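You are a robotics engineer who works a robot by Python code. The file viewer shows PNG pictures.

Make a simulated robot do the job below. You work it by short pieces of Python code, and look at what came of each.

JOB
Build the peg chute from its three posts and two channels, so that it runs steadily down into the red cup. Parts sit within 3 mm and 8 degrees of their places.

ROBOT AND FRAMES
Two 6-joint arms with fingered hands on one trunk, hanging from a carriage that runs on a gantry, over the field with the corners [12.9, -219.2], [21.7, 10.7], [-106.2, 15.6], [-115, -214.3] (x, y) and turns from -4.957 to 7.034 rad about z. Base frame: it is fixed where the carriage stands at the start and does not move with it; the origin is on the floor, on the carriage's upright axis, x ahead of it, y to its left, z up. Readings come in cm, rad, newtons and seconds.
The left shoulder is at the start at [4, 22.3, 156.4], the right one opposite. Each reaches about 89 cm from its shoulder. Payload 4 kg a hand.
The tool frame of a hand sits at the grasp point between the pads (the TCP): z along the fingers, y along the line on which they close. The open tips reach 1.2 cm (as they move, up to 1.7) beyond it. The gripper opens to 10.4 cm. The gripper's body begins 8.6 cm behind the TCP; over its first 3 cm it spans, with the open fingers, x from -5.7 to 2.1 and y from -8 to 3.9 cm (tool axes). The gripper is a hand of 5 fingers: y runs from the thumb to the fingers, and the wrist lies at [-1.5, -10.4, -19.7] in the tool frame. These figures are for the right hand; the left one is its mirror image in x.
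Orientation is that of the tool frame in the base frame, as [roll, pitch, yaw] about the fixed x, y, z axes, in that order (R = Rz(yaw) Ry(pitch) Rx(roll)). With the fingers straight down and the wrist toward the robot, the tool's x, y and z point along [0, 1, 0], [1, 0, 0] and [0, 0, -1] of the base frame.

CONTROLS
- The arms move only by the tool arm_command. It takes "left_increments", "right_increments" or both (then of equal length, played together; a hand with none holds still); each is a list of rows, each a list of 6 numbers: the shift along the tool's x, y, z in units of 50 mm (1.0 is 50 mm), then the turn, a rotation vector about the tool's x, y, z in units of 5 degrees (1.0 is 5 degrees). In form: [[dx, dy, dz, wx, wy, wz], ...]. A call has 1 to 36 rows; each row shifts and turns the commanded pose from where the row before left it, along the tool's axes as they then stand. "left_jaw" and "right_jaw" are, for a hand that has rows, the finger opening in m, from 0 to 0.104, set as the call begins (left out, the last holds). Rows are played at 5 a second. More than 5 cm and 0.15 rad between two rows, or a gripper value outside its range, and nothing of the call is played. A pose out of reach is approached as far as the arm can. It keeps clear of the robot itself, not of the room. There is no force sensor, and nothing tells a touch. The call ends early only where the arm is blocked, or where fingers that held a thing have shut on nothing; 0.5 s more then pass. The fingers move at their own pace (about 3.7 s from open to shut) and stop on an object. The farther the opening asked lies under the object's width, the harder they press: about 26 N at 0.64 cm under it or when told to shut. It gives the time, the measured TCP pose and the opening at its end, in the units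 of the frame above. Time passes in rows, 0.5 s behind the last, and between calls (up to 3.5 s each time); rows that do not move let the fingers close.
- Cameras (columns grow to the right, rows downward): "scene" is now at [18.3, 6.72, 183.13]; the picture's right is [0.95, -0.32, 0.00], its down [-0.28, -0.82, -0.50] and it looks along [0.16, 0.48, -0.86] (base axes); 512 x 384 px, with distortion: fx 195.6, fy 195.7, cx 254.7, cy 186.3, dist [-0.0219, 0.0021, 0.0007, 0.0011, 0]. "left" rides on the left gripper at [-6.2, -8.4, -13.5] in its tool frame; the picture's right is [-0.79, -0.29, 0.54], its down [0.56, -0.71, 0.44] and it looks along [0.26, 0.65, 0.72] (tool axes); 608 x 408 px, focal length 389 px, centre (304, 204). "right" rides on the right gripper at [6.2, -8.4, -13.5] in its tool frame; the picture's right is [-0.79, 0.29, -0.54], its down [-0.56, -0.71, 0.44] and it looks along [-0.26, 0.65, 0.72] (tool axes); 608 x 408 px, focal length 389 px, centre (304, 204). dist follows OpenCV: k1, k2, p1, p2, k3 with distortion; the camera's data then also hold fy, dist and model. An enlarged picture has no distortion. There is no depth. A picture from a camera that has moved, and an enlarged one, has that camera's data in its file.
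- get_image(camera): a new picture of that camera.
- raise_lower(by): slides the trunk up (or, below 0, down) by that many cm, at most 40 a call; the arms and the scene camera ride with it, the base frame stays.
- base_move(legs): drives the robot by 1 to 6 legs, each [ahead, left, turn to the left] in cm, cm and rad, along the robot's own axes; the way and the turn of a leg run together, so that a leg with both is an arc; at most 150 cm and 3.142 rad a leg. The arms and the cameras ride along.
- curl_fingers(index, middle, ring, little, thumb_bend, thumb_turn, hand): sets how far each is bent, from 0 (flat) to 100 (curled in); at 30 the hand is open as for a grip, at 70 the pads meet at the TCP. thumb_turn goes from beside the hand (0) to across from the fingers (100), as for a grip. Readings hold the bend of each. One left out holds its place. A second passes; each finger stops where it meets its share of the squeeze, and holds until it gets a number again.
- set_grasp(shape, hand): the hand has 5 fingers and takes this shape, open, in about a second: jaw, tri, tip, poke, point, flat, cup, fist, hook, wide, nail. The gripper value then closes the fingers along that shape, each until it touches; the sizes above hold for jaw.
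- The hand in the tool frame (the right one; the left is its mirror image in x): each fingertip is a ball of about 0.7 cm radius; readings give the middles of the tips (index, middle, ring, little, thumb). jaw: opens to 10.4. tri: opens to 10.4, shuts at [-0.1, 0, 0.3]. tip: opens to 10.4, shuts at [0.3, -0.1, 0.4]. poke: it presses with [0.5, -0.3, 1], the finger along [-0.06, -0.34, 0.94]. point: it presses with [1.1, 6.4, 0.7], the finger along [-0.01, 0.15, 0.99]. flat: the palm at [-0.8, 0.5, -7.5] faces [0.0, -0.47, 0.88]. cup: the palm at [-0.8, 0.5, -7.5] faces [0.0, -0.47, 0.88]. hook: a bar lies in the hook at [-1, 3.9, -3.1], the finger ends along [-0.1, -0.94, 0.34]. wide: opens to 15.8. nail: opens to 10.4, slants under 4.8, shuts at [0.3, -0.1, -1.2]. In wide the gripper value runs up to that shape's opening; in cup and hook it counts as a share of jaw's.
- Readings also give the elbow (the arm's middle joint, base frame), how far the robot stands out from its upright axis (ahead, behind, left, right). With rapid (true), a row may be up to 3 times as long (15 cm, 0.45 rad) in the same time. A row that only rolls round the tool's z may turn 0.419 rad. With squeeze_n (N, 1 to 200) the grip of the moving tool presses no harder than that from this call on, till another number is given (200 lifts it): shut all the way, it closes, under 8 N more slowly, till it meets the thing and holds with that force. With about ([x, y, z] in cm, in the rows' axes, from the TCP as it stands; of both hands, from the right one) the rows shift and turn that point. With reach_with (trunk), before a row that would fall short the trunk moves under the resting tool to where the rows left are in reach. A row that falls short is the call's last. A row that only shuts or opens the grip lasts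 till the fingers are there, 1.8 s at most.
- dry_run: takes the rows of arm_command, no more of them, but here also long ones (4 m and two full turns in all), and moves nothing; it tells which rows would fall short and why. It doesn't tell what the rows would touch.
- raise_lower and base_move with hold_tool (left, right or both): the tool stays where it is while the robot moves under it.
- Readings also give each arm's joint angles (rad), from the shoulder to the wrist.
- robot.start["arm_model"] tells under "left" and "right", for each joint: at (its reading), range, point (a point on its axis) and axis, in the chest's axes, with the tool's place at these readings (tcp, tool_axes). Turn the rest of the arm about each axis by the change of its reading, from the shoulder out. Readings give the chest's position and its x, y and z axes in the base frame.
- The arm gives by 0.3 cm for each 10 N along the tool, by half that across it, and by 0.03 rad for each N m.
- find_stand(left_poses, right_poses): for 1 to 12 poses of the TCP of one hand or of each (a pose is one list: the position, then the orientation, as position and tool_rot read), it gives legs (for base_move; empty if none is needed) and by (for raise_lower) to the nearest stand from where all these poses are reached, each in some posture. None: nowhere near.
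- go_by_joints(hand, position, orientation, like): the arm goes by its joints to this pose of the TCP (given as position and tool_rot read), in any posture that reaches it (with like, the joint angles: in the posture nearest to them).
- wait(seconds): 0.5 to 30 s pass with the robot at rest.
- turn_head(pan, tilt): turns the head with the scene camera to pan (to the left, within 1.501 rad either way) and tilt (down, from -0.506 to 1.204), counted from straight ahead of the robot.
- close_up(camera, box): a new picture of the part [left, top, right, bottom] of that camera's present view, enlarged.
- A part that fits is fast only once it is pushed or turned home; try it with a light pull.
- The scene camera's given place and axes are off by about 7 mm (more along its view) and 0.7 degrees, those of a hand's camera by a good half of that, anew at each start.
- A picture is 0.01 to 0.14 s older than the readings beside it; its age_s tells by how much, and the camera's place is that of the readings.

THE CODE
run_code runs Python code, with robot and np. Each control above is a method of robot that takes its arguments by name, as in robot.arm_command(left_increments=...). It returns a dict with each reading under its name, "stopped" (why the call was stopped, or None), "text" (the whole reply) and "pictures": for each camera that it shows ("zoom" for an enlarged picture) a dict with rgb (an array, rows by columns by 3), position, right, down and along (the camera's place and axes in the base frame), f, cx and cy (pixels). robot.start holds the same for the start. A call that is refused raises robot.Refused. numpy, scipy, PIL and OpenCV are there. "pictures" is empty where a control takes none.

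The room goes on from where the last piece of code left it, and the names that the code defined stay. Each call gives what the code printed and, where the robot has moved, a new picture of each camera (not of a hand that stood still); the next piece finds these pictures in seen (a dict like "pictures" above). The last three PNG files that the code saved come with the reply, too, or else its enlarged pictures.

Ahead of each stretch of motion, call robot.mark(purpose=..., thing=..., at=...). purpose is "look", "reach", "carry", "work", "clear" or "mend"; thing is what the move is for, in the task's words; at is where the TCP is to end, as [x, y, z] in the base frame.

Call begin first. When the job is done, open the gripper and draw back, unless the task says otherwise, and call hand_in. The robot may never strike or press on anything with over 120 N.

Request:
begin()

```text
The code runs in /workdir/runs/start0.
clock: 0.0
left_position: [34.0, 46.16, 103.97]
left_tool_rot: [-3.141, 0.0, 1.57]
left_gripper_width: 10.34
left_shape: jaw
left_bend: [30.0, 30.0, 30.0, 30.0, 30.0, 98.0]
left_fingertips: [[-1.13, 5.75, 0.32], [0.98, 5.86, 0.45], [3.09, 5.91, -0.02], [5.53, 5.52, -1.85], [0.03, -5.92, 0.14]]
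left_joint angles: [-0.569, 0.792, 0.0, 1.895, 0.436, -0.627, 0.398]
left_elbow: [-6.36, 46.67, 134.33]
right_position: [48.74, -38.57, 105.11]
right_tool_rot: [3.14, 0.0, 1.571]
right_gripper_width: 10.37
right_shape: jaw
right_bend: [30.0, 30.0, 30.0, 30.0, 30.0, 98.0]
right_fingertips: [[1.12, 5.84, 0.32], [-0.99, 5.85, 0.44], [-3.12, 5.86, 0.01], [-5.5, 5.49, -1.83], [0.03, -5.92, 0.23]]
right_joint angles: [-0.002, 0.351, 0.0, 1.696, 0.323, -1.04, 0.049]
right_elbow: [6.94, -34.36, 124.24]
trunk travel left (down, up): [-73.7, 6.3]
robot x, y, heading: [-0.05, -0.09, 0.004]
stands out: [56.3, 13.4, 54.3, 44.8]
chest position: [0.01, 0.04, 156.28]
chest axes: [[1.0, 0.0, 0.0], [0.0, 1.0, 0.0], [0.0, 0.0, 1.0]]
head pan, tilt: [1.241, 1.042]
at 0 s; pictures: scene, right, left
```

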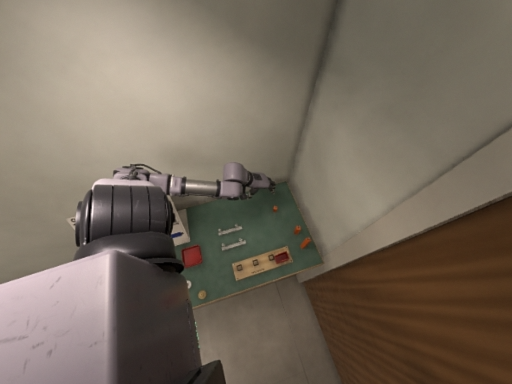

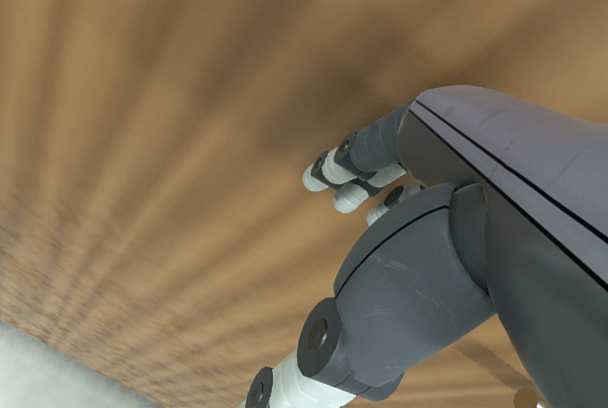

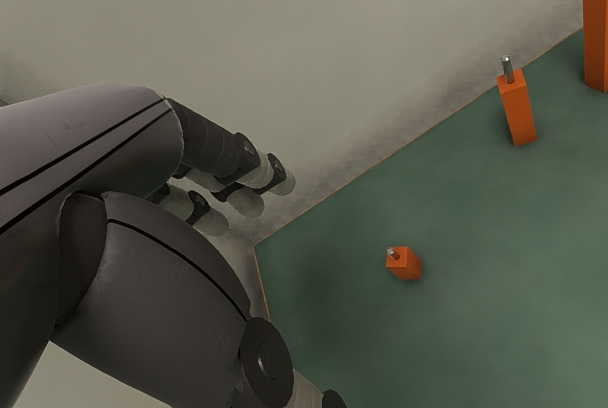

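```python
import json, os
from PIL import Image
s=robot.start
print({k:(v if k not in('pictures','text') else '') for k,v in s.items()})
for k,p in s['pictures'].items(): print(k,{a:b for a,b in p.items() if a!='rgb'})
def zoom(cam,box,name):
    r=robot.close_up(camera=cam,box=box)
    p=r['pictures']['zoom']
    Image.fromarray(np.asarray(p['rgb']).astype(np.uint8)).save(name+'.png')
    return p
z1=zoom('scene',[170,170,340,310],'z1')
print({a:b for a,b in z1.items() if a!='rgb'}, z1['rgb'].shape)
z2=zoom('scene',[225,225,315,290],'z2')
z3=zoom('scene',[205,205,270,260],'z3')
```

```text
{'stopped': None, 'text': '', 'clock': 0.0, 'left_position': [34.0, 46.16, 103.97], 'left_tool_rot': [-3.141, 0.0, 1.57], 'left_gripper_width': 10.34, 'left_shape': 'jaw', 'left_bend': [30.0, 30.0, 30.0, 30.0, 30.0, 98.0], 'left_fingertips': [[-1.13, 5.75, 0.32], [0.98, 5.86, 0.45], [3.09, 5.91, -0.02], [5.53, 5.52, -1.85], [0.03, -5.92, 0.14]], 'left_joint angles': [-0.569, 0.792, 0.0, 1.895, 0.436, -0.627, 0.398], 'left_elbow': [-6.36, 46.67, 134.33], 'right_position': [48.74, -38.57, 105.11], 'right_tool_rot': [3.14, 0.0, 1.571], 'right_gripper_width': 10.37, 'right_shape': 'jaw', 'right_bend': [30.0, 30.0, 30.0, 30.0, 30.0, 98.0], 'right_fingertips': [[1.12, 5.84, 0.32], [-0.99, 5.85, 0.44], [-3.12, 5.86, 0.01], [-5.5, 5.49, -1.83], [0.03, -5.92, 0.23]], 'right_joint angles': [-0.002, 0.351, 0.0, 1.696, 0.323, -1.04, 0.049], 'right_elbow': [6.94, -34.36, 124.24], 'trunk travel left (down, up)': [-73.7, 6.3], 'robot x, y, heading': [-0.05, -0.09, 0.004], 'stands out': [56.3, 13.4, 54.3, 44.8], 'chest position': [0.01, 0.04, 156.28], 'chest axes': [[1.0, 0.0, 0.0], [0.0, 1.0, 0.0], [0.0, 0.0, 1.0]], 'head pan, tilt': [1.241, 1.042], 'pictures': '', 'arm_model': {'left': {'at': [-0.56828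, 0.79186, 0.0, 1.89578, 0.4372, -0.6271, 0.39759], 'range': [[-1.15192, 2.96706], [-0.40143, 2.56563], [0.0, 0.0], [0.03491, 2.51327], [-2.86234, 2.86234], [-2.00713, 2.00713], [-3.00197, 3.00197]], 'point': [[4.0, 15.24, 0.0], [4.0, 22.3, 0.0], [0.1, 29.65, -6.11], [-6.46, 46.79, -22.0], [2.36, 46.59, -27.39], [23.6, 47.58, -32.68], [26.91, 47.58, -37.07]], 'axis': [[0.0, -1.0, 0.0], [0.8428, 0.0, -0.5382], [0.0, 0.0, 0.0], [-0.383, -0.7025, -0.5998], [-0.9194, 0.2272, 0.321], [-0.3092, -0.922, -0.2331], [-0.6018, 0.0, 0.7986]], 'slides': [False, False, False, False, False, False, False], 'tcp': [34.04, 46.08, -52.4], 'tool_axes': [[0.0, 1.0, 0.0001], [1.0, 0.0, 0.0], [0.0, 0.0001, -1.0]]}, 'right': {'at': [-0.00227, 0.35133, 0.0, 1.69576, 0.32358, -1.04091, 0.04939], 'range': [[-1.15192, 2.96706], [-0.40143, 2.56563], [0.0, 0.0], [0.03491, 2.51327], [-2.86234, 2.86234], [-2.00713, 2.00713], [-3.00197, 3.00197]], 'point': [[4.0, -15.23, 0.0], [4.0, -22.3, 0.0], [3.98, -25.85, -9.69], [6.96, -34.14, -32.32], [17.14, -34.75, -34.0], [38.23, -40.1, -31.4], [41.54, -40.1, -35.8]], 'axis': [[0.0, -1.0, 0.0], [-1.0, 0.0, 0.0022], [0.0, 0.0, 0.0], [0.0008, -0.9389, 0.3442], [0.9925, 0.0429, 0.1148], [0.0397, -0.9988, 0.03], [0.6017, -0.0001, -0.7987]], 'slides': [False, False, False, False, False, False, False], 'tcp': [48.67, -38.6, -51.13], 'tool_axes': [[-0.0002, 1.0, -0.0002], [1.0, 0.0002, -0.0001], [-0.0001, -0.0002, -1.0]]}}}
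scene {'position': array([ 18.3 ,   6.72, 183.13]), 'right': array([ 0.9461, -0.3239,  0.    ]), 'down': array([-0.2798, -0.8172, -0.5039]), 'along': array([ 0.1632,  0.4768, -0.8637]), 'f': 195.6, 'cx': 254.7, 'cy': 186.3, 'fy': 195.7, 'dist': array([-0.0219,  0.0021,  0.0007,  0.0011,  0.    ]), 'model': 'radial', 'age_s': 0.033}
right {'position': array([ 40.3 , -32.29, 118.84]), 'right': array([ 0.2876, -0.7885,  0.5437]), 'down': array([-0.7054, -0.5584, -0.4367]), 'along': array([ 0.6479, -0.2579, -0.7167]), 'f': 389.0, 'cx': 304.0, 'cy': 204.0, 'age_s': 0.035}
left {'position': array([ 25.78,  39.94, 117.48]), 'right': array([-0.2879, -0.7895, -0.5421]), 'down': array([-0.7062,  0.5573, -0.4367]), 'along': array([ 0.6468,  0.2571, -0.718 ]), 'f': 389.0, 'cx': 304.0, 'cy': 204.0, 'age_s': 0.032}
{'position': array([ 18.3 ,   6.72, 183.13]), 'right': array([ 0.9461, -0.3239,  0.    ]), 'down': array([-0.2798, -0.8172, -0.5039]), 'along': array([ 0.1632,  0.4768, -0.8637]), 'f': 530.9, 'cx': 255.7, 'cy': 44.4, 'age_s': 0.033} (384, 512, 3)
at 0 s; pictures: z1.png, z2.png, z3.png
```

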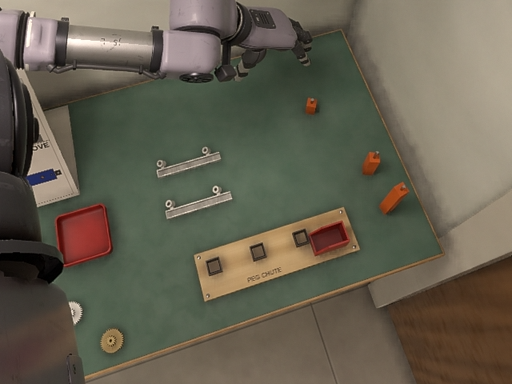

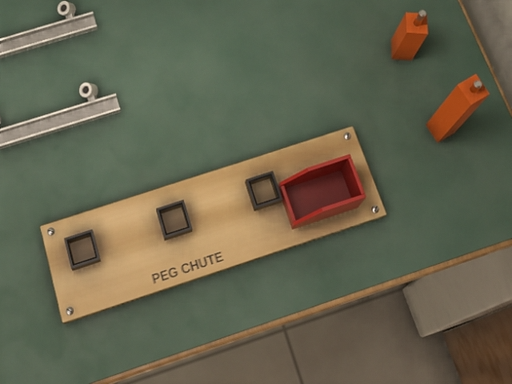

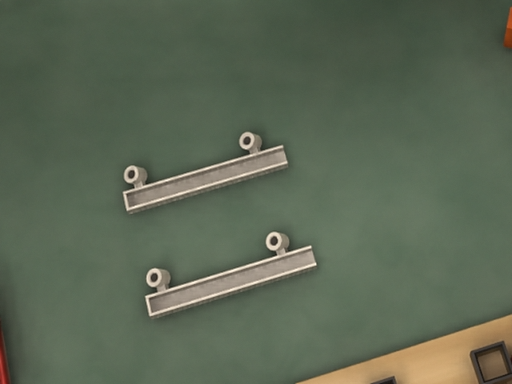

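```python
za=zoom('scene',[212,218,252,258],'za')
zb=zoom('scene',[262,196,322,256],'zb')
zc=zoom('left',[360,0,608,300],'zc')
```

```text
at 0 s; pictures: za.png, zb.png, zc.png
```

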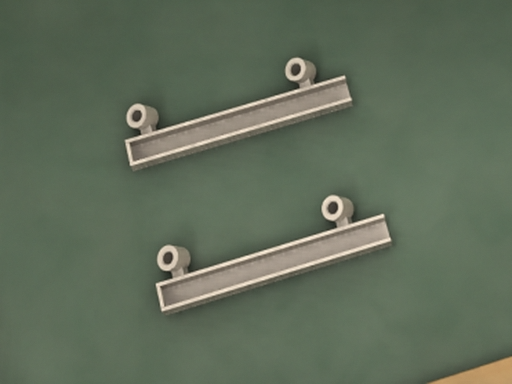

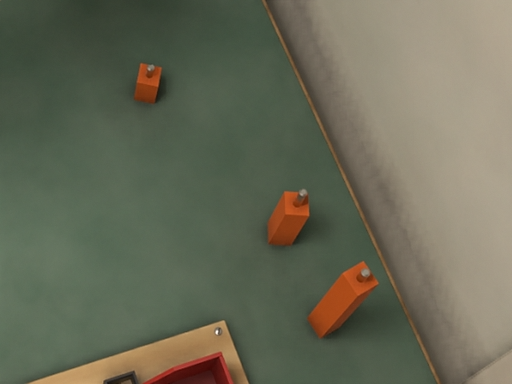

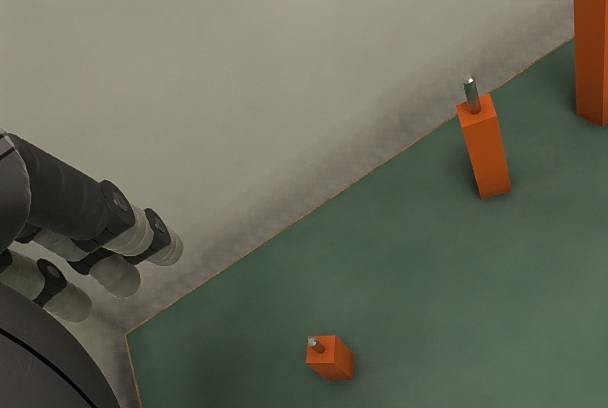

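```python
import cv2
def ray(p,u,v):
    f=p['f']; fy=p.get('fy',f)
    if 'dist' in p and p['dist'] is not None:
        K=np.array([[f,0,p['cx']],[0,fy,p['cy']],[0,0,1.]])
        x,y=cv2.undistortPoints(np.array([[[u,v]]],float),K,np.array(p['dist'],float))[0,0]
    else:
        x=(u-p['cx'])/f;y=(v-p['cy'])/fy
    d=x*np.array(p['right'])+y*np.array(p['down'])+np.array(p['along'])
    return np.array(p['position'],float),d/np.linalg.norm(d)
def tri(*rays):
    A=np.zeros((3,3));b=np.zeros(3)
    for o,d in rays:
        M=np.eye(3)-np.outer(d,d);A+=M;b+=M@o
    x=np.linalg.solve(A,b)
    return x.round(2),[round(float(np.linalg.norm(np.cross(x-o,d))),2) for o,d in rays]
def onz(p,u,v,z):
    o,d=ray(p,u,v);return o+d*(z-o[2])/d[2]
def proj(p,X):
    X=np.atleast_2d(X)-p['position']
    x=X@p['right'];y=X@p['down'];z=X@p['along']
    x=x/z;y=y/z
    if 'dist' in p and p['dist'] is not None:
        k1,k2,p1,p2,k3=p['dist'];r2=x*x+y*y;k=1+k1*r2+k2*r2**2+k3*r2**3
        x,y=x*k+2*p1*x*y+p2*(r2+2*x*x),y*k+p1*(r2+2*y*y)+2*p2*x*y
    return np.stack([p['f']*x+p['cx'],p.get('fy',p['f'])*y+p['cy']],1)
np.set_printoptions(precision=3,suppress=True,linewidth=150)
print('short pin top',tri(ray(zb,150.5,67),ray(zc,311,342)))
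print('mid pin top',tri(ray(zb,303,192),ray(zc,468,79)))
print('corner',tri(ray(z1,342,30),ray(zc,125,333)))
for z in (72,75,78):
  print(z,[onz(z1,u,v,z).round(1) for u,v in [(342,30),(443,254),(85,379),(213,266),(259,252),(301,238),(329,238),(161,164),(206,151),(170,204),(216,190)]])
z4=zoom('scene',[0,0,512,384],'z4')
z5=zoom('scene',[160,190,230,310],'z5')
z6=zoom('scene',[255,244,295,274],'z6')
```

```text
short pin top (array([43.63, 45.23, 85.14]), [0.26, 0.26])
mid pin top (array([48.75, 29.01, 92.24]), [0.1, 0.1])
corner (array([56.95, 60.65, 81.94]), [0.71, 0.71])
72 [array([60.7, 65.1, 72. ]), array([58.7, 10.9, 72. ]), array([-11.6,  12.9,  72. ]), array([15.2, 23.5, 72. ]), array([24.6, 23. , 72. ]), array([33.4, 22.8, 72. ]), array([38.6, 20.9, 72. ]), array([10.5, 46.6, 72. ]), array([20.4, 46.2, 72. ]), array([10.2, 37.7, 72. ]), array([20. , 37.4, 72. ])]
75 [array([59.6, 63.5, 75. ]), array([57.6, 10.8, 75. ]), array([-10.7,  12.8,  75. ]), array([15.3, 23. , 75. ]), array([24.4, 22.5, 75. ]), array([32.9, 22.3, 75. ]), array([38.1, 20.6, 75. ]), array([10.7, 45.5, 75. ]), array([20.4, 45.2, 75. ]), array([10.5, 36.9, 75. ]), array([20. , 36.6, 75. ])]
78 [array([58.4, 61.9, 78. ]), array([56.5, 10.7, 78. ]), array([-9.9, 12.6, 78. ]), array([15.4, 22.6, 78. ]), array([24.2, 22.1, 78. ]), array([32.5, 21.9, 78. ]), array([37.5, 20.2, 78. ]), array([10.9, 44.4, 78. ]), array([20.3, 44.1, 78. ]), array([10.7, 36.1, 78. ]), array([19.9, 35.8, 78. ])]
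at 0 s; pictures: z4.png, z5.png, z6.png
```

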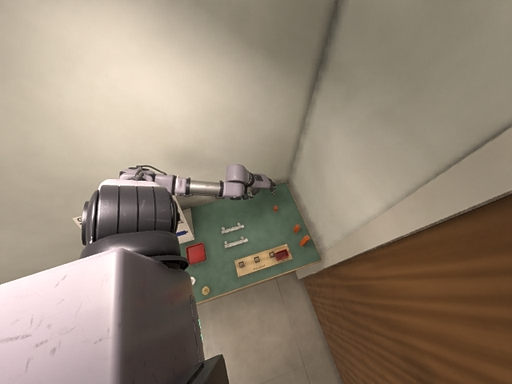

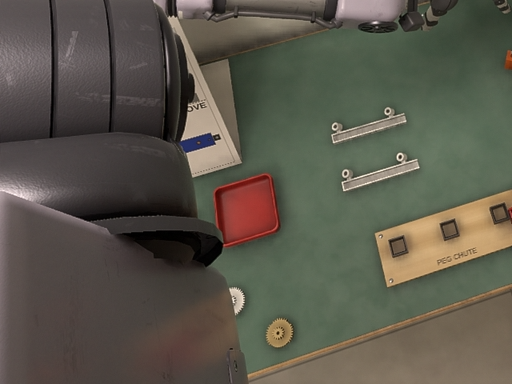

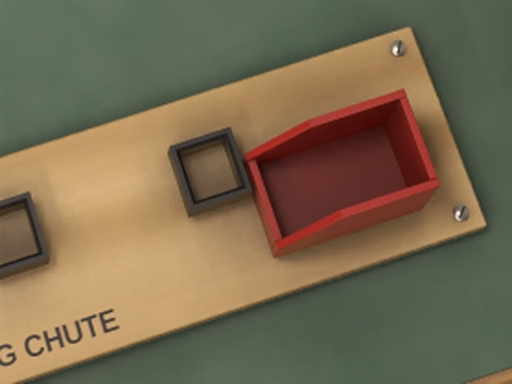

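```python
l1=zoom('left',[352,230,454,298],'l1')
l2=zoom('left',[440,50,590,150],'l2')
l3=zoom('left',[458,0,608,100],'l3')
```

```text
at 0 s; pictures: l1.png, l2.png, l3.png
```

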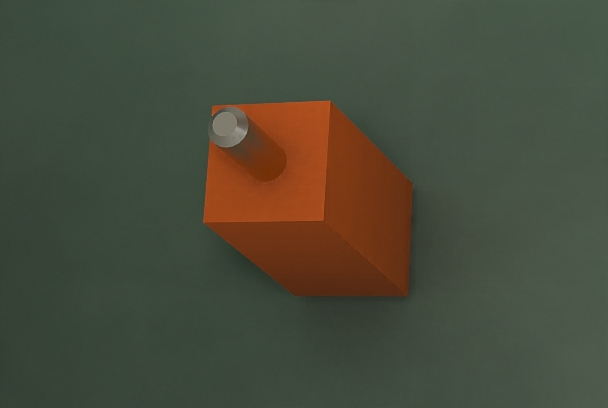

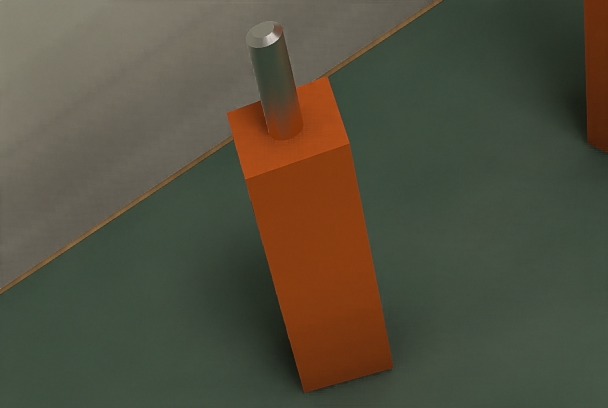

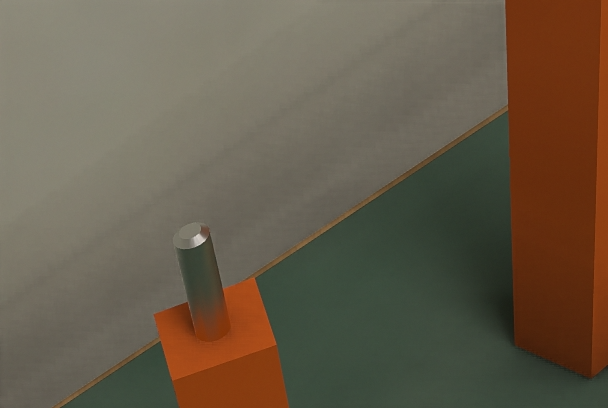

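```python
def zoom2(cam,box,name,k=2):
    r=robot.close_up(camera=cam,box=box)
    p=dict(r['pictures']['zoom'])
    im=Image.fromarray(np.asarray(p['rgb']).astype(np.uint8))
    im=im.resize((im.width*k,im.height*k),Image.BICUBIC)
    p['rgb']=np.asarray(im);p['f']*=k;p['cx']=(p['cx']+.5)*k-.5;p['cy']=(p['cy']+.5)*k-.5
    im.save(name+'.png')
    return p
s1=zoom2('scene',[262,199,288,218],'s1')
s2=zoom2('scene',[284,222,322,251],'s2')
s3=zoom2('scene',[215,222,250,253],'s3')
for p in (s1,s2,s3,l1,l2): print(p['f'],p['cx'],p['cy'])
```

```text
5772.4 -86.7 -269.7
5154.0 -763.1 -941.5
4823.6 1062.1 -881.1
2318.8 -286.1 -153.6
1576.8 -551.3 625.5
at 0 s; pictures: s1.png, s2.png, s3.png
```

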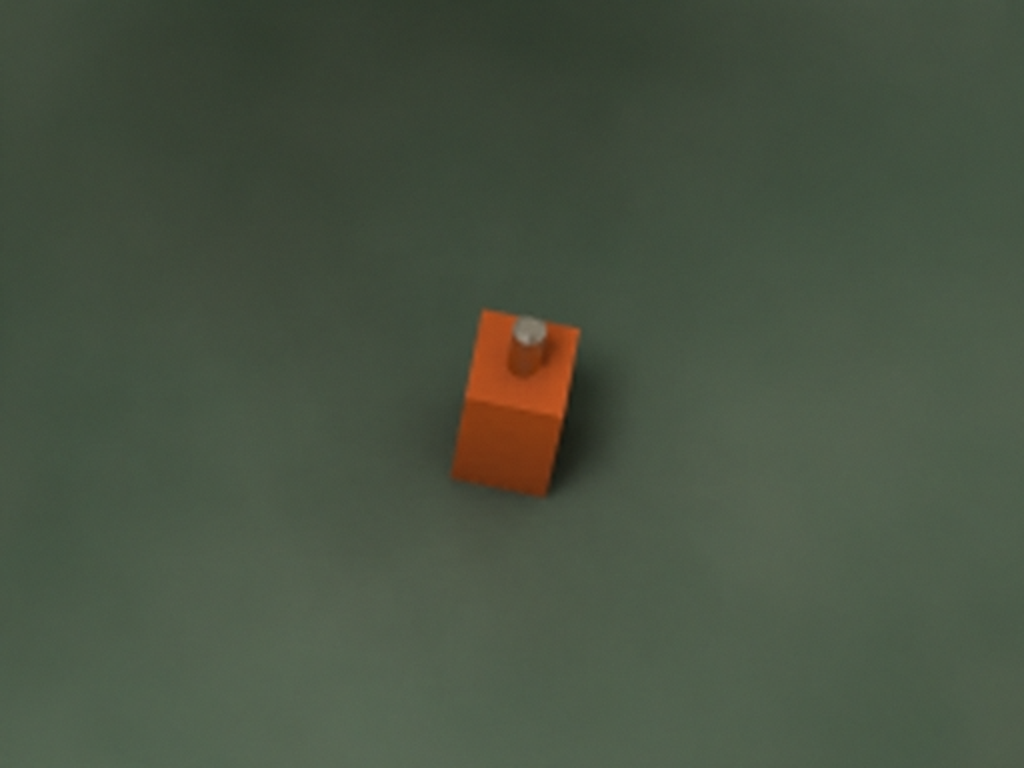

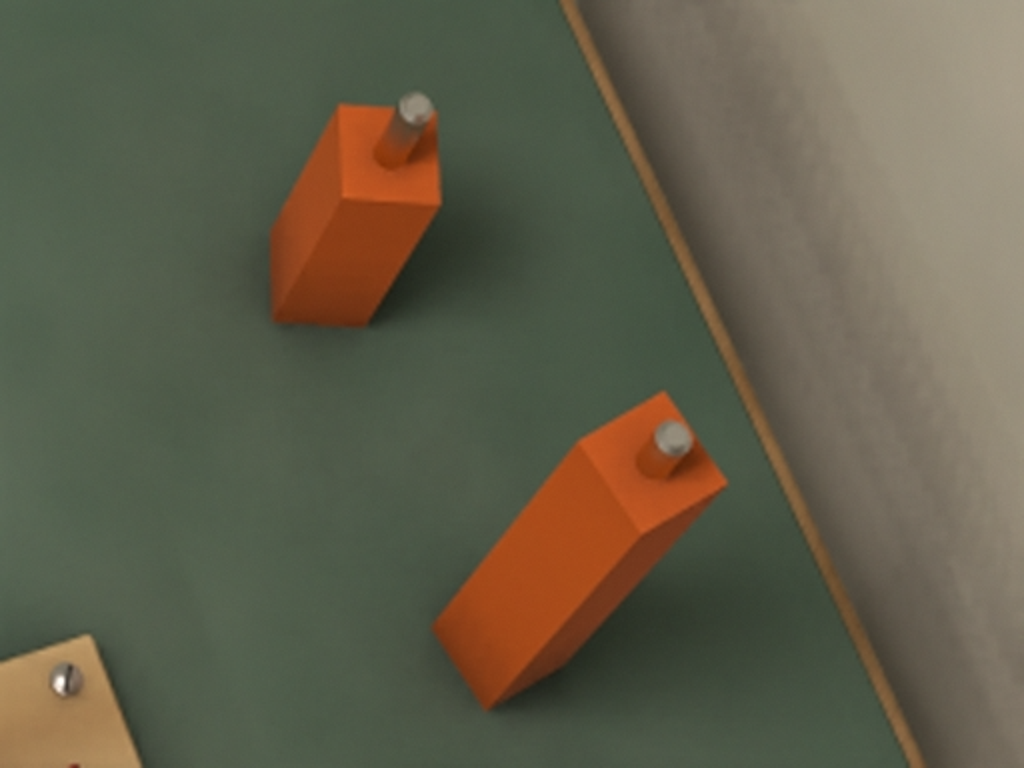

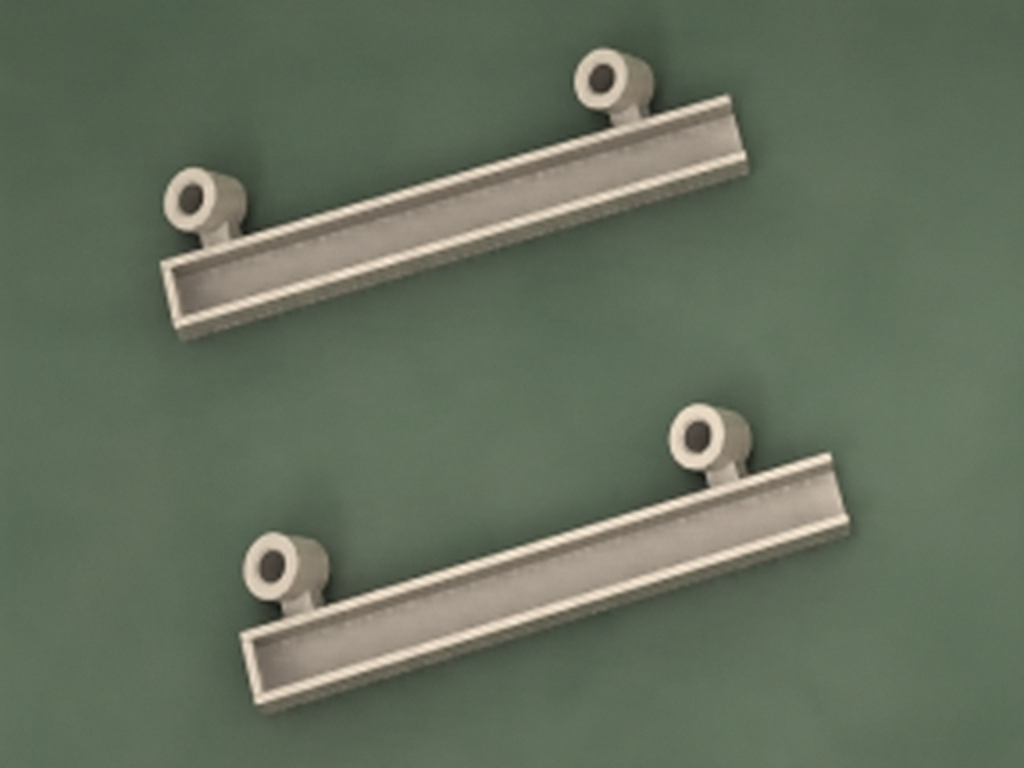

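```python
from scipy.spatial.transform import Rotation as Rot
from scipy.optimize import least_squares
# short post corner correspondences
print('short top', [tri(ray(s1,*a),ray(l1,*b)) for a,b in [((483,310),(204,222)),((581,328),(212,105)),((564,414),(330,100)),((467,397),(324,220))]])
print('short bot', [tri(ray(s1,*a),ray(l1,*b)) for a,b in [((547,496),(413,183)),((452,479),(409,296))]])
print('short pin',tri(ray(s1,530,330),ray(l1,225,124)))
print('mid top', [tri(ray(s2,*a),ray(l2,*b)) for a,b in [((338,104),(246,179)),((437,108),(228,112)),((441,204),(328,77)),((342,198),(350,143))]])
print('mid bot', [tri(ray(s2,*a),ray(l2,*b)) for a,b in [((271,234),(304,392)),((274,322),(393,369))]])
print('mid pin',tri(ray(s2,415,107),ray(l2,263,31)))
ZT=79.7
for a in [(433,627),(489,709),(567,661)]: print(onz(s2,*a,ZT))
for z in (91,92,93,94,95):
  print(z,[onz(s2,*a,z).round(2) for a in [(579,443),(641,533),(727,483),(665,392)]])
print([onz(s3,*a,ZT+1).round(2) for a in [(161,262),(728,94),(746,157),(178,329),(190,199),(601,78)]])
print([onz(s3,*a,ZT+1).round(2) for a in [(241,634),(829,453),(849,520),(258,705),(271,566),(697,437)]])
```

```text
short top [(array([43.4 , 46.55, 83.35]), [0.26, 0.26]), (array([44.9 , 45.44, 83.77]), [0.26, 0.26]), (array([43.89, 43.82, 83.79]), [0.18, 0.18]), (array([42.43, 44.92, 83.28]), [0.18, 0.18])]
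short bot [(array([43.98, 43.85, 79.63]), [0.14, 0.14]), (array([42.5 , 44.96, 79.11]), [0.14, 0.14])]
short pin (array([43.6 , 45.13, 85.3 ]), [0.28, 0.28])
mid top [(array([48.29, 30.23, 89.48]), [0.09, 0.09]), (array([49.96, 29.51, 89.61]), [0.08, 0.08]), (array([49.23, 27.8 , 89.58]), [0.06, 0.06]), (array([47.55, 28.52, 89.53]), [0.06, 0.06])]
mid bot [(array([48.46, 30.22, 81.28]), [0.07, 0.07]), (array([47.71, 28.52, 81.29]), [0.02, 0.02])]
mid pin (array([48.69, 29.02, 92.37]), [0.12, 0.12])
[48.566 22.273 79.7  ]
[48.917 20.484 79.7  ]
[50.774 20.822 79.7  ]
91 [array([49.14, 22.67, 91.  ]), array([49.46, 20.87, 91.  ]), array([51.31, 21.17, 91.  ]), array([51.01, 23.  , 91.  ])]
92 [array([48.8 , 22.49, 92.  ]), array([49.12, 20.71, 92.  ]), array([50.95, 21.01, 92.  ]), array([50.66, 22.82, 92.  ])]
93 [array([48.47, 22.32, 93.  ]), array([48.79, 20.56, 93.  ]), array([50.6 , 20.85, 93.  ]), array([50.3 , 22.64, 93.  ])]
94 [array([48.13, 22.15, 94.  ]), array([48.45, 20.41, 94.  ]), array([50.24, 20.7 , 94.  ]), array([49.95, 22.47, 94.  ])]
95 [array([47.8 , 21.98, 95.  ]), array([48.11, 20.25, 95.  ]), array([49.88, 20.54, 95.  ]), array([49.59, 22.29, 95.  ])]
[array([ 9.98, 42.52, 80.7 ]), array([22.66, 42.16, 80.7 ]), array([22.62, 40.66, 80.7 ]), array([ 9.98, 40.98, 80.7 ]), array([10.9 , 43.68, 80.7 ]), array([20.12, 43.41, 80.7 ])]
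[array([ 9.71, 34.31, 80.7 ]), array([22.39, 33.93, 80.7 ]), array([22.37, 32.45, 80.7 ]), array([ 9.69, 32.8 , 80.7 ]), array([10.64, 35.46, 80.7 ]), array([19.85, 35.16, 80.7 ])]
at 0 s; pictures: none, as the robot has not moved
```

```python
AM=robot.start['arm_model']
def fk(q,hand='left',full=False):
    m=AM[hand];R=np.eye(3);t=np.zeros(3);pts=[]
    for i in range(7):
        a=np.array(m['axis'][i]);p=np.array(m['point'][i])
        pts.append(R@p+t)
        if np.linalg.norm(a)<.5: continue
        Ri=Rot.from_rotvec(a/np.linalg.norm(a)*(q[i]-m['at'][i])).as_matrix()
        t=t+R@(p-Ri@p);R=R@Ri
    P=R@np.array(m['tcp'])+t;Rt=R@np.array(m['tool_axes']).T
    return (P,Rt,pts) if full else (P,Rt)
def Rz(d): return Rot.from_euler('z',d,degrees=True).as_matrix()
def Ry(d): return Rot.from_euler('y',d,degrees=True).as_matrix()
def Rx(d): return Rot.from_euler('x',d,degrees=True).as_matrix()
R0=np.array([[0,1,0],[1,0,0],[0,0,-1.]])
def ik(P,R,stand,q0,hand='left'):
    x,y,h,z=stand
    Pc=Rz(-h)@(np.array(P)-[x,y,z]);Rc=Rz(-h)@R
    idx=[0,1,3,4,5,6];rg=np.array(AM[hand]['range'])[idx]
    def f(v):
        q=np.zeros(7);q[idx]=v;p,r=fk(q,hand)
        return np.r_[p-Pc,20*Rot.from_matrix(r@Rc.T).as_rotvec()]
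    s=least_squares(f,np.clip(np.array(q0)[idx],rg[:,0]+1e-3,rg[:,1]-1e-3),bounds=(rg[:,0],rg[:,1]))
    q=np.zeros(7);q[idx]=s.x
    el=Rz(h)@fk(q,hand,True)[2][3]+[x,y,z]
    return q,np.linalg.norm(s.fun),el
keys=[('short',(43.6,45.2,83.5),Rz(-36)@R0),('s3',(32.2,21.6,84),R0),('mid',(48.8,29,87),Rz(-23)@R0),('s2',(24,21.8,88),R0),('tall',(49.5,21.5,92),Rz(10)@R0),('s1',(15.5,22.2,93),R0),
('ch',(15.5,33.3,81),Rz(90)@R0),('chp',(28,20,87),Ry(24)@Rz(90)@R0),('ch2',(15.5,41.5,81),Rz(90)@R0),('chp2',(20,20,92),Ry(24)@Rz(90)@R0)]
for st in [(0,0,0,156.4),(-12,-12,0,145),(-18,-10,25,142),(0,-18,45,142)]:
    print(st);q=robot.start['left_joint angles']
    for n,P,R in keys:
        q,e,el=ik(P,R,st,q);print('  ',n,q.round(2),round(e,2),el.round(0))
print([onz(z5,*a,80).round(1) for a in [(240,163),(229,60)]])
o,d=ray(z5,175,30);print([ (o+d*(z-o[2])/d[2]).round(1) for z in (85,90,95,100,105)])
z7=zoom2('scene',[50,150,210,270],'z7')
z8=zoom2('scene',[230,252,266,279],'z8')
z9=zoom2('scene',[150,234,350,384],'z9')
```

```text
(0, 0, 0, 156.4)
   short [ 0.44  0.42  0.    0.37  1.33 -0.75 -1.71] 1.82 [ 20.  36. 129.]
   s3 [ 0.26  0.14  0.    0.03  2.79 -0.59 -2.73] 9.6 [ 16.  27. 124.]
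   mid [ 0.71  0.19  0.    0.03  1.25 -0.52 -1.56] 2.94 [ 28.  29. 133.]
   s2 [ 0.06  0.17  0.    0.03  2.86 -1.03 -2.76] 13.75 [  9.  28. 123.]
   tall [ 0.74  0.06  0.    0.03  2.86  0.32 -2.75] 8.58 [ 29.  24. 133.]
   s1 [-0.18 -0.02  0.    0.03 -0.1   1.39  0.09] 16.89 [  1.  22. 122.]
   ch [ 0.27 -0.03  0.    0.03  1.88  0.97 -0.42] 7.7 [ 16.  21. 124.]
   chp [ 0.61 -0.15  0.    0.03  2.37  1.4  -1.14] 3.55 [ 26.  17. 130.]
   ch2 [ 0.27  0.12  0.    0.03  1.96  0.8  -0.51] 7.62 [ 16.  26. 124.]
   chp2 [ 0.55 -0.21  0.    0.03  2.31  1.6  -1.07] 9.03 [ 24.  15. 129.]
(-12, -12, 0, 145)
   short [ 0.69  0.54  0.    0.36  1.13 -0.85 -1.54] 5.43 [ 13.  28. 124.]
   s3 [ 0.76  0.32  0.    0.03  1.15 -0.71 -1.12] 11.45 [ 17.  21. 123.]
   mid [ 0.96  0.32  0.    0.04  0.95 -0.68 -1.28] 0.0 [ 20.  21. 129.]
   s2 [ 0.64  0.48  0.    0.03  1.52 -1.07 -1.42] 16.74 [ 13.  26. 122.]
   tall [ 1.    0.11  0.    0.03  0.09 -0.57  0.02] 6.02 [ 22.  14. 129.]
   s1 [ 0.4   0.62  0.    0.03  1.95 -1.43 -1.71] 21.35 [  6.  30. 120.]
   ch [ 0.62  0.24  0.    0.03  2.4   1.11 -1.17] 12.09 [ 14.  19. 119.]
   chp [ 0.88  0.05  0.    0.03  2.48  1.54 -1.5 ] 5.23 [ 20.  12. 126.]
   ch2 [ 0.6   0.45  0.    0.03  2.66  0.9  -1.47] 10.44 [ 12.  25. 121.]
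   chp2 [ 0.86  0.05  0.    0.03  2.45  1.75 -1.51] 11.42 [ 20.  12. 125.]
(-18, -10, 25, 142)
   short [ 0.94  0.04  0.    0.29  0.7  -0.69 -1.45] 12.13 [  2.  26. 124.]
   s3 [ 0.4  -0.29  0.    0.99 -0.03 -0.8  -0.39] 0.0 [ -5.  10. 113.]
   mid [ 0.96 -0.18  0.    0.25  0.45 -0.56 -0.99] 8.1 [  6.  19. 125.]
   s2 [ 0.97 -0.15  0.    0.03  0.36 -0.79 -0.6 ] 11.29 [  5.  20. 125.]
   tall [ 0.99 -0.35  0.    0.11 -0.4  -0.41  0.27] 3.94 [  7.  13. 127.]
   s1 [ 1.02 -0.02  0.    0.03  0.57 -1.15 -0.79] 17.69 [  4.  24. 126.]
   ch [ 0.18 -0.21  0.    1.06 -0.9  -1.12  1.51] 0.0 [-13.   9. 109.]
   chp [ 0.88 -0.4   0.    0.03 -0.87 -1.35  1.71] 3.73 [  6.  11. 124.]
   ch2 [ 0.29 -0.06  0.    0.95 -0.75 -1.07  1.46] 0.0 [-11.  15. 110.]
   chp2 [ 0.58 -0.4   0.    0.68 -0.92 -1.72  1.38] 4.89 [ -0.   8. 117.]
(0, -18, 45, 142)
   short [ 0.94 -0.07  0.    0.29  0.64 -0.83 -1.65] 11.11 [ 10.  20. 124.]
   s3 [ 0.91 -0.2   0.    0.03  0.57 -0.74 -1.07] 7.67 [ 12.  16. 124.]
   mid [ 0.94 -0.28  0.    0.26  0.47 -0.76 -1.25] 4.4 [ 14.  14. 125.]
   s2 [ 0.94 -0.05  0.    0.03  0.75 -1.07 -1.23] 12.92 [  9.  20. 124.]
   tall [ 1.05 -0.4   0.    0.03  0.16 -0.55 -0.45] 2.71 [ 17.  12. 129.]
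   s1 [ 0.95  0.13  0.    0.03  0.92 -1.39 -1.4 ] 17.61 [  5.  25. 125.]
   ch [ 0.05 -0.18  0.    1.25 -0.78 -0.93  1.11] 0.0 [ -5.  -0. 108.]
   chp [ 0.78 -0.4   0.    0.03 -0.98 -1.3   1.5 ] 7.56 [ 14.   8. 122.]
   ch2 [ 0.23 -0.05  0.    1.05 -0.65 -0.89  1.1 ] 0.0 [ -4.   7. 109.]
   chp2 [ 0.22 -0.4   0.    1.24 -0.98 -1.54  0.85] 8.08 [  4.  -2. 112.]
[array([-5.5, 43. , 80. ]), array([-4.4, 62.2, 80. ])]
[array([-11.4,  68.3,  85. ]), array([-9.9, 65.2, 90. ]), array([-8.4, 62.1, 95. ]), array([ -6.9,  58.9, 100. ]), array([ -5.4,  55.8, 105. ])]
at 0 s; pictures: z7.png, z8.png, z9.png
```

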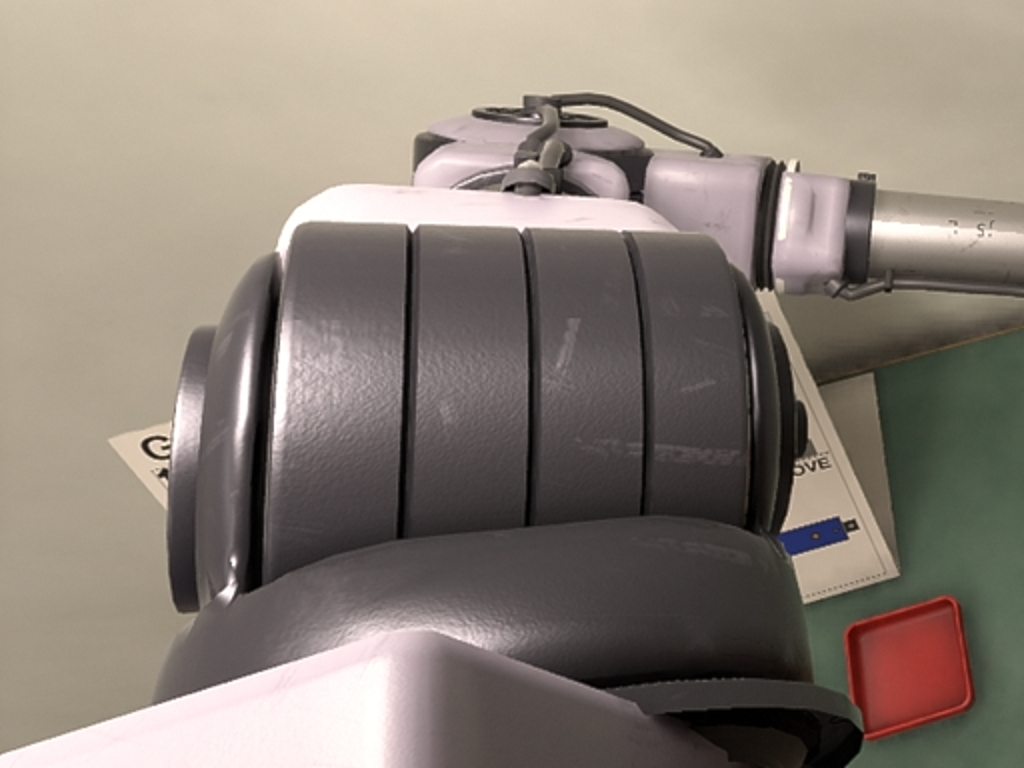

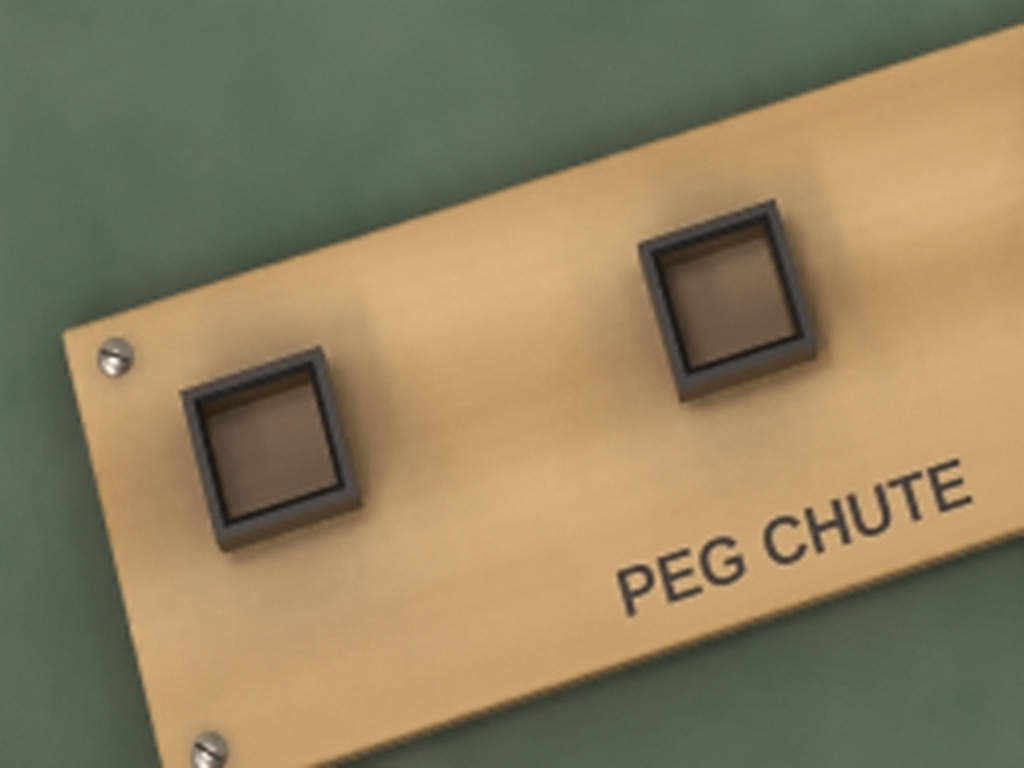

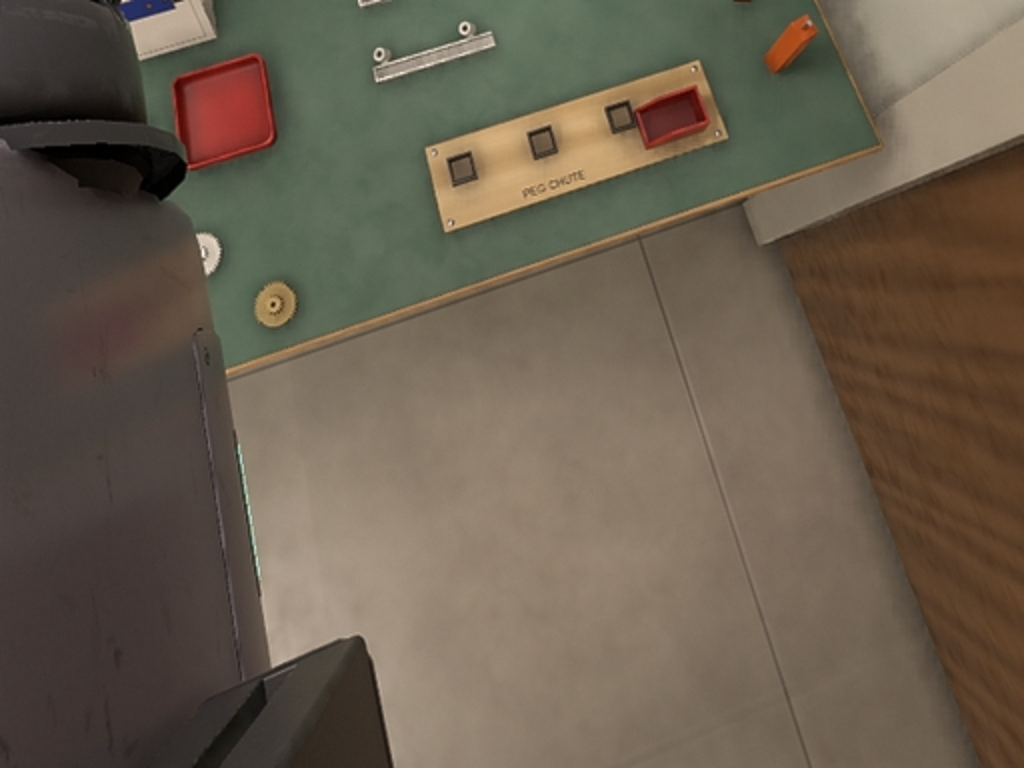

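```python
import time
def _rot(a,t):
    K=np.array([[0,-a[2],a[1]],[a[2],0,-a[0]],[-a[1],a[0],0]]);return np.eye(3)+np.sin(t)*K+(1-np.cos(t))*K@K
_M={h:dict(ax=[np.array(a)/max(np.linalg.norm(a),1e-9) for a in AM[h]['axis']],pt=np.array(AM[h]['point']),at=np.array(AM[h]['at']),tcp=np.array(AM[h]['tcp']),R=Rot.from_matrix(np.array(AM[h]['tool_axes']).T).as_matrix(),rg=np.array(AM[h]['range'])) for h in AM}
IDX=[0,1,3,4,5,6]
def fkj(q,hand='left'):
    m=_M[hand];R=np.eye(3);t=np.zeros(3);ps=[];ax=[]
    for i in IDX:
        p=m['pt'][i];a=m['ax'][i];ps.append(R@p+t);ax.append(R@a)
        Ri=_rot(a,q[i]-m['at'][i]);t=t+R@(p-Ri@p);R=R@Ri
    P=R@m['tcp']+t;ps=np.array(ps);ax=np.array(ax)
    J=np.vstack([np.cross(ax,P-ps).T,20*ax.T])
    return P,R@m['R'],J,ps
def ik(P,R,stand,q0=(0,.3,0,1.4,0,-.8,0),hand='left'):
    x,y,h,z=stand
    Pc=Rz(-h)@(np.array(P)-[x,y,z]);Rc=Rz(-h)@R;q=np.array(q0,float);rg=_M[hand]['rg']
    for it in range(50):
        p,r,J,ps=fkj(q,hand);e=np.r_[Pc-p,20*cv2.Rodrigues(Rc@r.T)[0].ravel()]
        if np.linalg.norm(e)<.01:break
        dq=np.linalg.solve(J.T@J+.5*np.eye(6),J.T@e);dq*=min(1,.3/np.abs(dq).max())
        q[IDX]+=dq;q=np.clip(q,rg[:,0],rg[:,1]);q[3]=max(q[3],.4)
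    return q,np.linalg.norm(e),Rz(h)@ps[2]+[x,y,z],np.linalg.svd(J)[1][-1]
def search(keys,xs,ys,hs,zs,hand='left',n=8):
    out=[]
    for x in xs:
     for y in ys:
      for h in hs:
       for z in zs:
        sc=1e9
        for nme,P,R in keys:
            q,e,el,sv=ik(P,R,(x,y,h,z),hand=hand)
            rg=_M[hand]['rg'][IDX];mg=min((q[IDX]-rg[:,0]).min(),(rg[:,1]-q[IDX]).min(),q[1]+.15)
            sc=min(sc,-1 if e>.05 else min(sv,mg*20))
            if sc<=0:break
        out.append((round(sc,2),(x,y,h,z)))
    return sorted(out,reverse=True)[:n]
t=time.time()
print(search(keys[:6],[-15,-10,-5,0],[-20,-10,0],[-20,0,15],[125,132,140,148]))
print(search(keys[6:],[-15,-5,0,10,18],[-30,-20,-10],[0,20,45,70],[125,132,140]))
print(time.time()-t)
```

```text
[(np.float64(2.46), (-15, 0, -20, 140)), (np.float64(2.45), (-5, -10, 0, 140)), (np.float64(2.28), (-10, 0, -20, 148)), (np.float64(1.57), (-10, 0, -20, 140)), (np.float64(0.71), (-5, 0, -20, 148)), (np.float64(-0.24), (0, 0, 0, 148)), (np.float64(-0.4), (-5, -10, 15, 125)), (np.float64(-0.52), (-10, 0, 0, 140))]
[(np.float64(5.02), (18, -30, 20, 140)), (np.float64(3.98), (10, -30, 20, 140)), (np.float64(2.33), (0, -30, 20, 140)), (np.float64(2.16), (10, -30, 0, 140)), (np.float64(1.9), (10, -20, 0, 140)), (np.float64(1.76), (-5, -30, 20, 140)), (np.float64(1.68), (-15, -30, 0, 140)), (np.float64(1.6), (-5, -30, 20, 132))]
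1.9691119194030762
at 0 s; pictures: none, as the robot has not moved
```

```python
print(search(keys[:6],[-12,-9,-6,-3,0],[-14,-11,-8,-5],[-10,-5,0,5],[128,132,136,140]))
print(search(keys[6:],[-10,-5,0],[-34,-30,-26,-22,-18],[0,10,20,30],[128,132,136,140]))
def show(st,ks,hand='left'):
    print(st)
    for n,P,R in ks:
        q,e,el,sv=ik(P,R,st,hand=hand);print('  ',n,q.round(2),round(e,2),el.round(0),round(sv,1))
show((-5,-10,0,136),keys);show((-5,-28,10,136),keys[6:])
kr=[('ch',(15.5,33.3,81),Rz(90)@R0),('chp',(28,20,87),Ry(24)@Rz(90)@R0),('ch2',(15.5,41.5,81),Rz(90)@R0),('chp2',(20,20,92),Ry(24)@Rz(90)@R0)]
print(search(kr,[-20,-15,-10,-5,0],[-34,-28,-22,-16],[60,75,90],[128,132,136,140],hand='right'))
km=[(n,P,Ry(24 if 'p' in n else 0)@Rz(-90)@R0) for n,P,R in kr]
show((-5,-10,0,136),km)
kk=[(n,P,Ry(0 if 'p' in n else -24)@Rz(90)@R0) for n,P,R in kr]
show((-5,-10,0,136),kk)
```

```text
[(np.float64(2.45), (-12, -5, -10, 140)), (np.float64(2.31), (-9, -8, -5, 140)), (np.float64(2.29), (-6, -8, -5, 140)), (np.float64(2.05), (-9, -5, -10, 140)), (np.float64(1.95), (-12, -5, -5, 140)), (np.float64(1.93), (-6, -8, 0, 140)), (np.float64(1.9), (-9, -8, -10, 140)), (np.float64(1.89), (-9, -5, -5, 140))]
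[(np.float64(3.96), (-10, -34, 10, 140)), (np.float64(3.88), (0, -34, 20, 140)), (np.float64(3.3), (-10, -30, 10, 140)), (np.float64(3.19), (0, -34, 20, 136)), (np.float64(3.18), (-5, -34, 20, 136)), (np.float64(3.17), (-5, -34, 20, 140)), (np.float64(3.17), (-5, -34, 10, 140)), (np.float64(2.93), (-10, -26, 10, 140))]
(-5, -10, 0, 136)
   short [ 0.35  0.71  0.    0.97  1.26 -1.15 -1.17] 0.0 [ 11.  35. 113.] 4.9
   s3 [-0.35  0.2   0.    2.03  0.12 -1.03  0.1 ] 0.0 [-10.  19. 103.] 8.8
   mid [ 0.22  0.42  0.    1.51  0.7  -1.15 -0.46] 0.0 [  9.  26. 106.] 9.3
   s2 [-0.64  0.31  0.    2.3   0.1  -1.    0.24] 0.0 [-18.  23. 108.] 6.5
   tall [ 0.21  0.08  0.    1.72 -0.03 -1.29  0.18] 0.0 [  9.  15. 103.] 10.1
   s1 [-1.08  0.6   0.    2.5  -0.12 -0.8   0.68] 0.01 [-25.  32. 120.] 2.3
   ch [-0.58  0.22  0.    1.95 -0.46 -1.46  1.76] 0.0 [-17.  20. 106.] 9.1
   chp [ 0.06 -0.2   0.    1.58 -0.91 -1.95  1.26] 0.01 [  4.   5. 103.] 11.6
   ch2 [-0.63  0.53  0.    1.89 -0.19 -1.39  1.92] 0.0 [-16.  30. 110.] 8.1
   chp2 [-0.14 -0.28  0.    1.94 -1.04 -1.99  1.08] 0.0 [ -3.   3. 103.] 9.4
(-5, -28, 10, 136)
   ch [-0.34  0.59  0.    1.64 -0.1  -1.26  1.64] 0.0 [-15.  12. 108.] 9.3
   chp [ 0.23  0.07  0.    1.38 -0.66 -1.81  1.13] 0.0 [  5.  -1. 103.] 11.2
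   ch2 [-0.25  0.72  0.    1.42  0.05 -1.11  1.58] 0.0 [-12.  16. 110.] 9.2
   chp2 [ 0.02  0.15  0.    1.79 -0.62 -1.98  1.03] 0.0 [ -2.   0. 102.] 9.8
[(np.float64(5.95), (-20, -28, 90, 128)), (np.float64(5.26), (-20, -22, 90, 136)), (np.float64(5.16), (-20, -22, 90, 140)), (np.float64(4.37), (-15, -16, 90, 140)), (np.float64(4.37), (-15, -22, 90, 132)), (np.float64(4.27), (-15, -22, 90, 136)), (np.float64(4.22), (-15, -28, 90, 128)), (np.float64(4.17), (-15, -22, 90, 140))]
(-5, -10, 0, 136)
   ch [-0.62  1.07  0.    1.8   1.69 -1.04 -1.72] 0.01 [ -8.  42. 121.] 5.7
   chp [ 0.11  0.41  0.    1.68  1.17 -2.01 -1.13] 0.65 [  5.  26. 105.] 8.8
   ch2 [-0.53  1.12  0.    1.52  1.86 -1.17 -1.96] 0.0 [ -6.  43. 122.] 5.2
   chp2 [-0.17  0.69  0.    2.07  1.47 -1.85 -0.91] 0.0 [ -3.  34. 109.] 6.5
(-5, -10, 0, 136)
   ch [-0.8   0.25  0.    1.91 -0.67 -0.97  2.27] 0.0 [-23.  21. 111.] 7.4
   chp [-0.17 -0.27  0.    1.85 -0.91 -1.6   1.45] 0.01 [ -4.   3. 103.] 9.9
   ch2 [-0.85  0.56  0.    1.83 -0.5  -0.92  2.47] 0.0 [-21.  31. 114.] 7.3
   chp2 [-0.39 -0.4   0.    2.17 -1.   -1.58  1.29] 0.0 [-10.  -1. 105.] 7.6
at 0 s; pictures: none, as the robot has not moved
```

```python
lf0=zoom('left',[180,120,330,250],'lf0')
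LOG=[]
def st(r):
    global cur
    cur=r;LOG.append({k:v for k,v in r.items() if k not in('pictures','text')})
    print('stopped',r['stopped'],'| pos',r['left_position'],'rot',r['left_tool_rot'],'w',r['left_gripper_width'],'\n q',r['left_joint angles'],'bend',r['left_bend'],'\n tips',r['left_fingertips'],'\n base',r['robot x, y, heading'],r['chest position'])
    return r
robot.mark(purpose='reach',thing='short post',at=[43.6,45.2,83.3])
r=st(robot.base_move(legs=[[-7,-10,0]]))
print(r['text'])
```

```text
stopped None | pos [26.9, 36.4, 103.92] rot [-3.142, 0.0, 1.572] w 10.34 
 q [-0.569, 0.792, 0.0, 1.895, 0.436, -0.627, 0.398] bend [30.0, 30.0, 30.0, 30.0, 30.0, 98.0] 
 tips [[-1.13, 5.75, 0.32], [0.98, 5.86, 0.45], [3.09, 5.91, -0.02], [5.53, 5.52, -1.85], [0.03, -5.92, 0.14]] 
 base [-6.74, -9.97, 0.003] [-6.97, -9.8, 156.28]
clock: 1.5
left_position: [26.9, 36.4, 103.92]
left_tool_rot: [-3.142, 0.0, 1.572]
left_gripper_width: 10.34
left_shape: jaw
left_bend: [30.0, 30.0, 30.0, 30.0, 30.0, 98.0]
left_fingertips: [[-1.13, 5.75, 0.32], [0.98, 5.86, 0.45], [3.09, 5.91, -0.02], [5.53, 5.52, -1.85], [0.03, -5.92, 0.14]]
left_joint angles: [-0.569, 0.792, 0.0, 1.895, 0.436, -0.627, 0.398]
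left_elbow: [-13.48, 37.07, 134.18]
right_position: [41.89, -48.26, 105.16]
right_tool_rot: [3.141, -0.001, 1.573]
right_gripper_width: 10.37
right_shape: jaw
right_bend: [30.0, 30.0, 30.0, 30.0, 30.0, 98.0]
right_fingertips: [[1.12, 5.84, 0.32], [-0.99, 5.85, 0.44], [-3.12, 5.86, 0.01], [-5.5, 5.49, -1.83], [0.03, -5.92, 0.23]]
right_joint angles: [-0.002, 0.351, 0.0, 1.696, 0.323, -1.04, 0.049]
right_elbow: [-0.05, -44.03, 123.78]
trunk travel left (down, up): [-73.7, 6.3]
robot x, y, heading: [-6.74, -9.97, 0.003]
stands out: [56.3, 13.4, 54.3, 44.9]
chest position: [-6.97, -9.8, 156.28]
chest axes: [[1.0, 0.0033, 0.0], [-0.0033, 1.0, -0.0001], [0.0, 0.0001, 1.0]]
head pan, tilt: [1.241, 1.042]
at 1 s; pictures: scene, right, left, lf0.png
```

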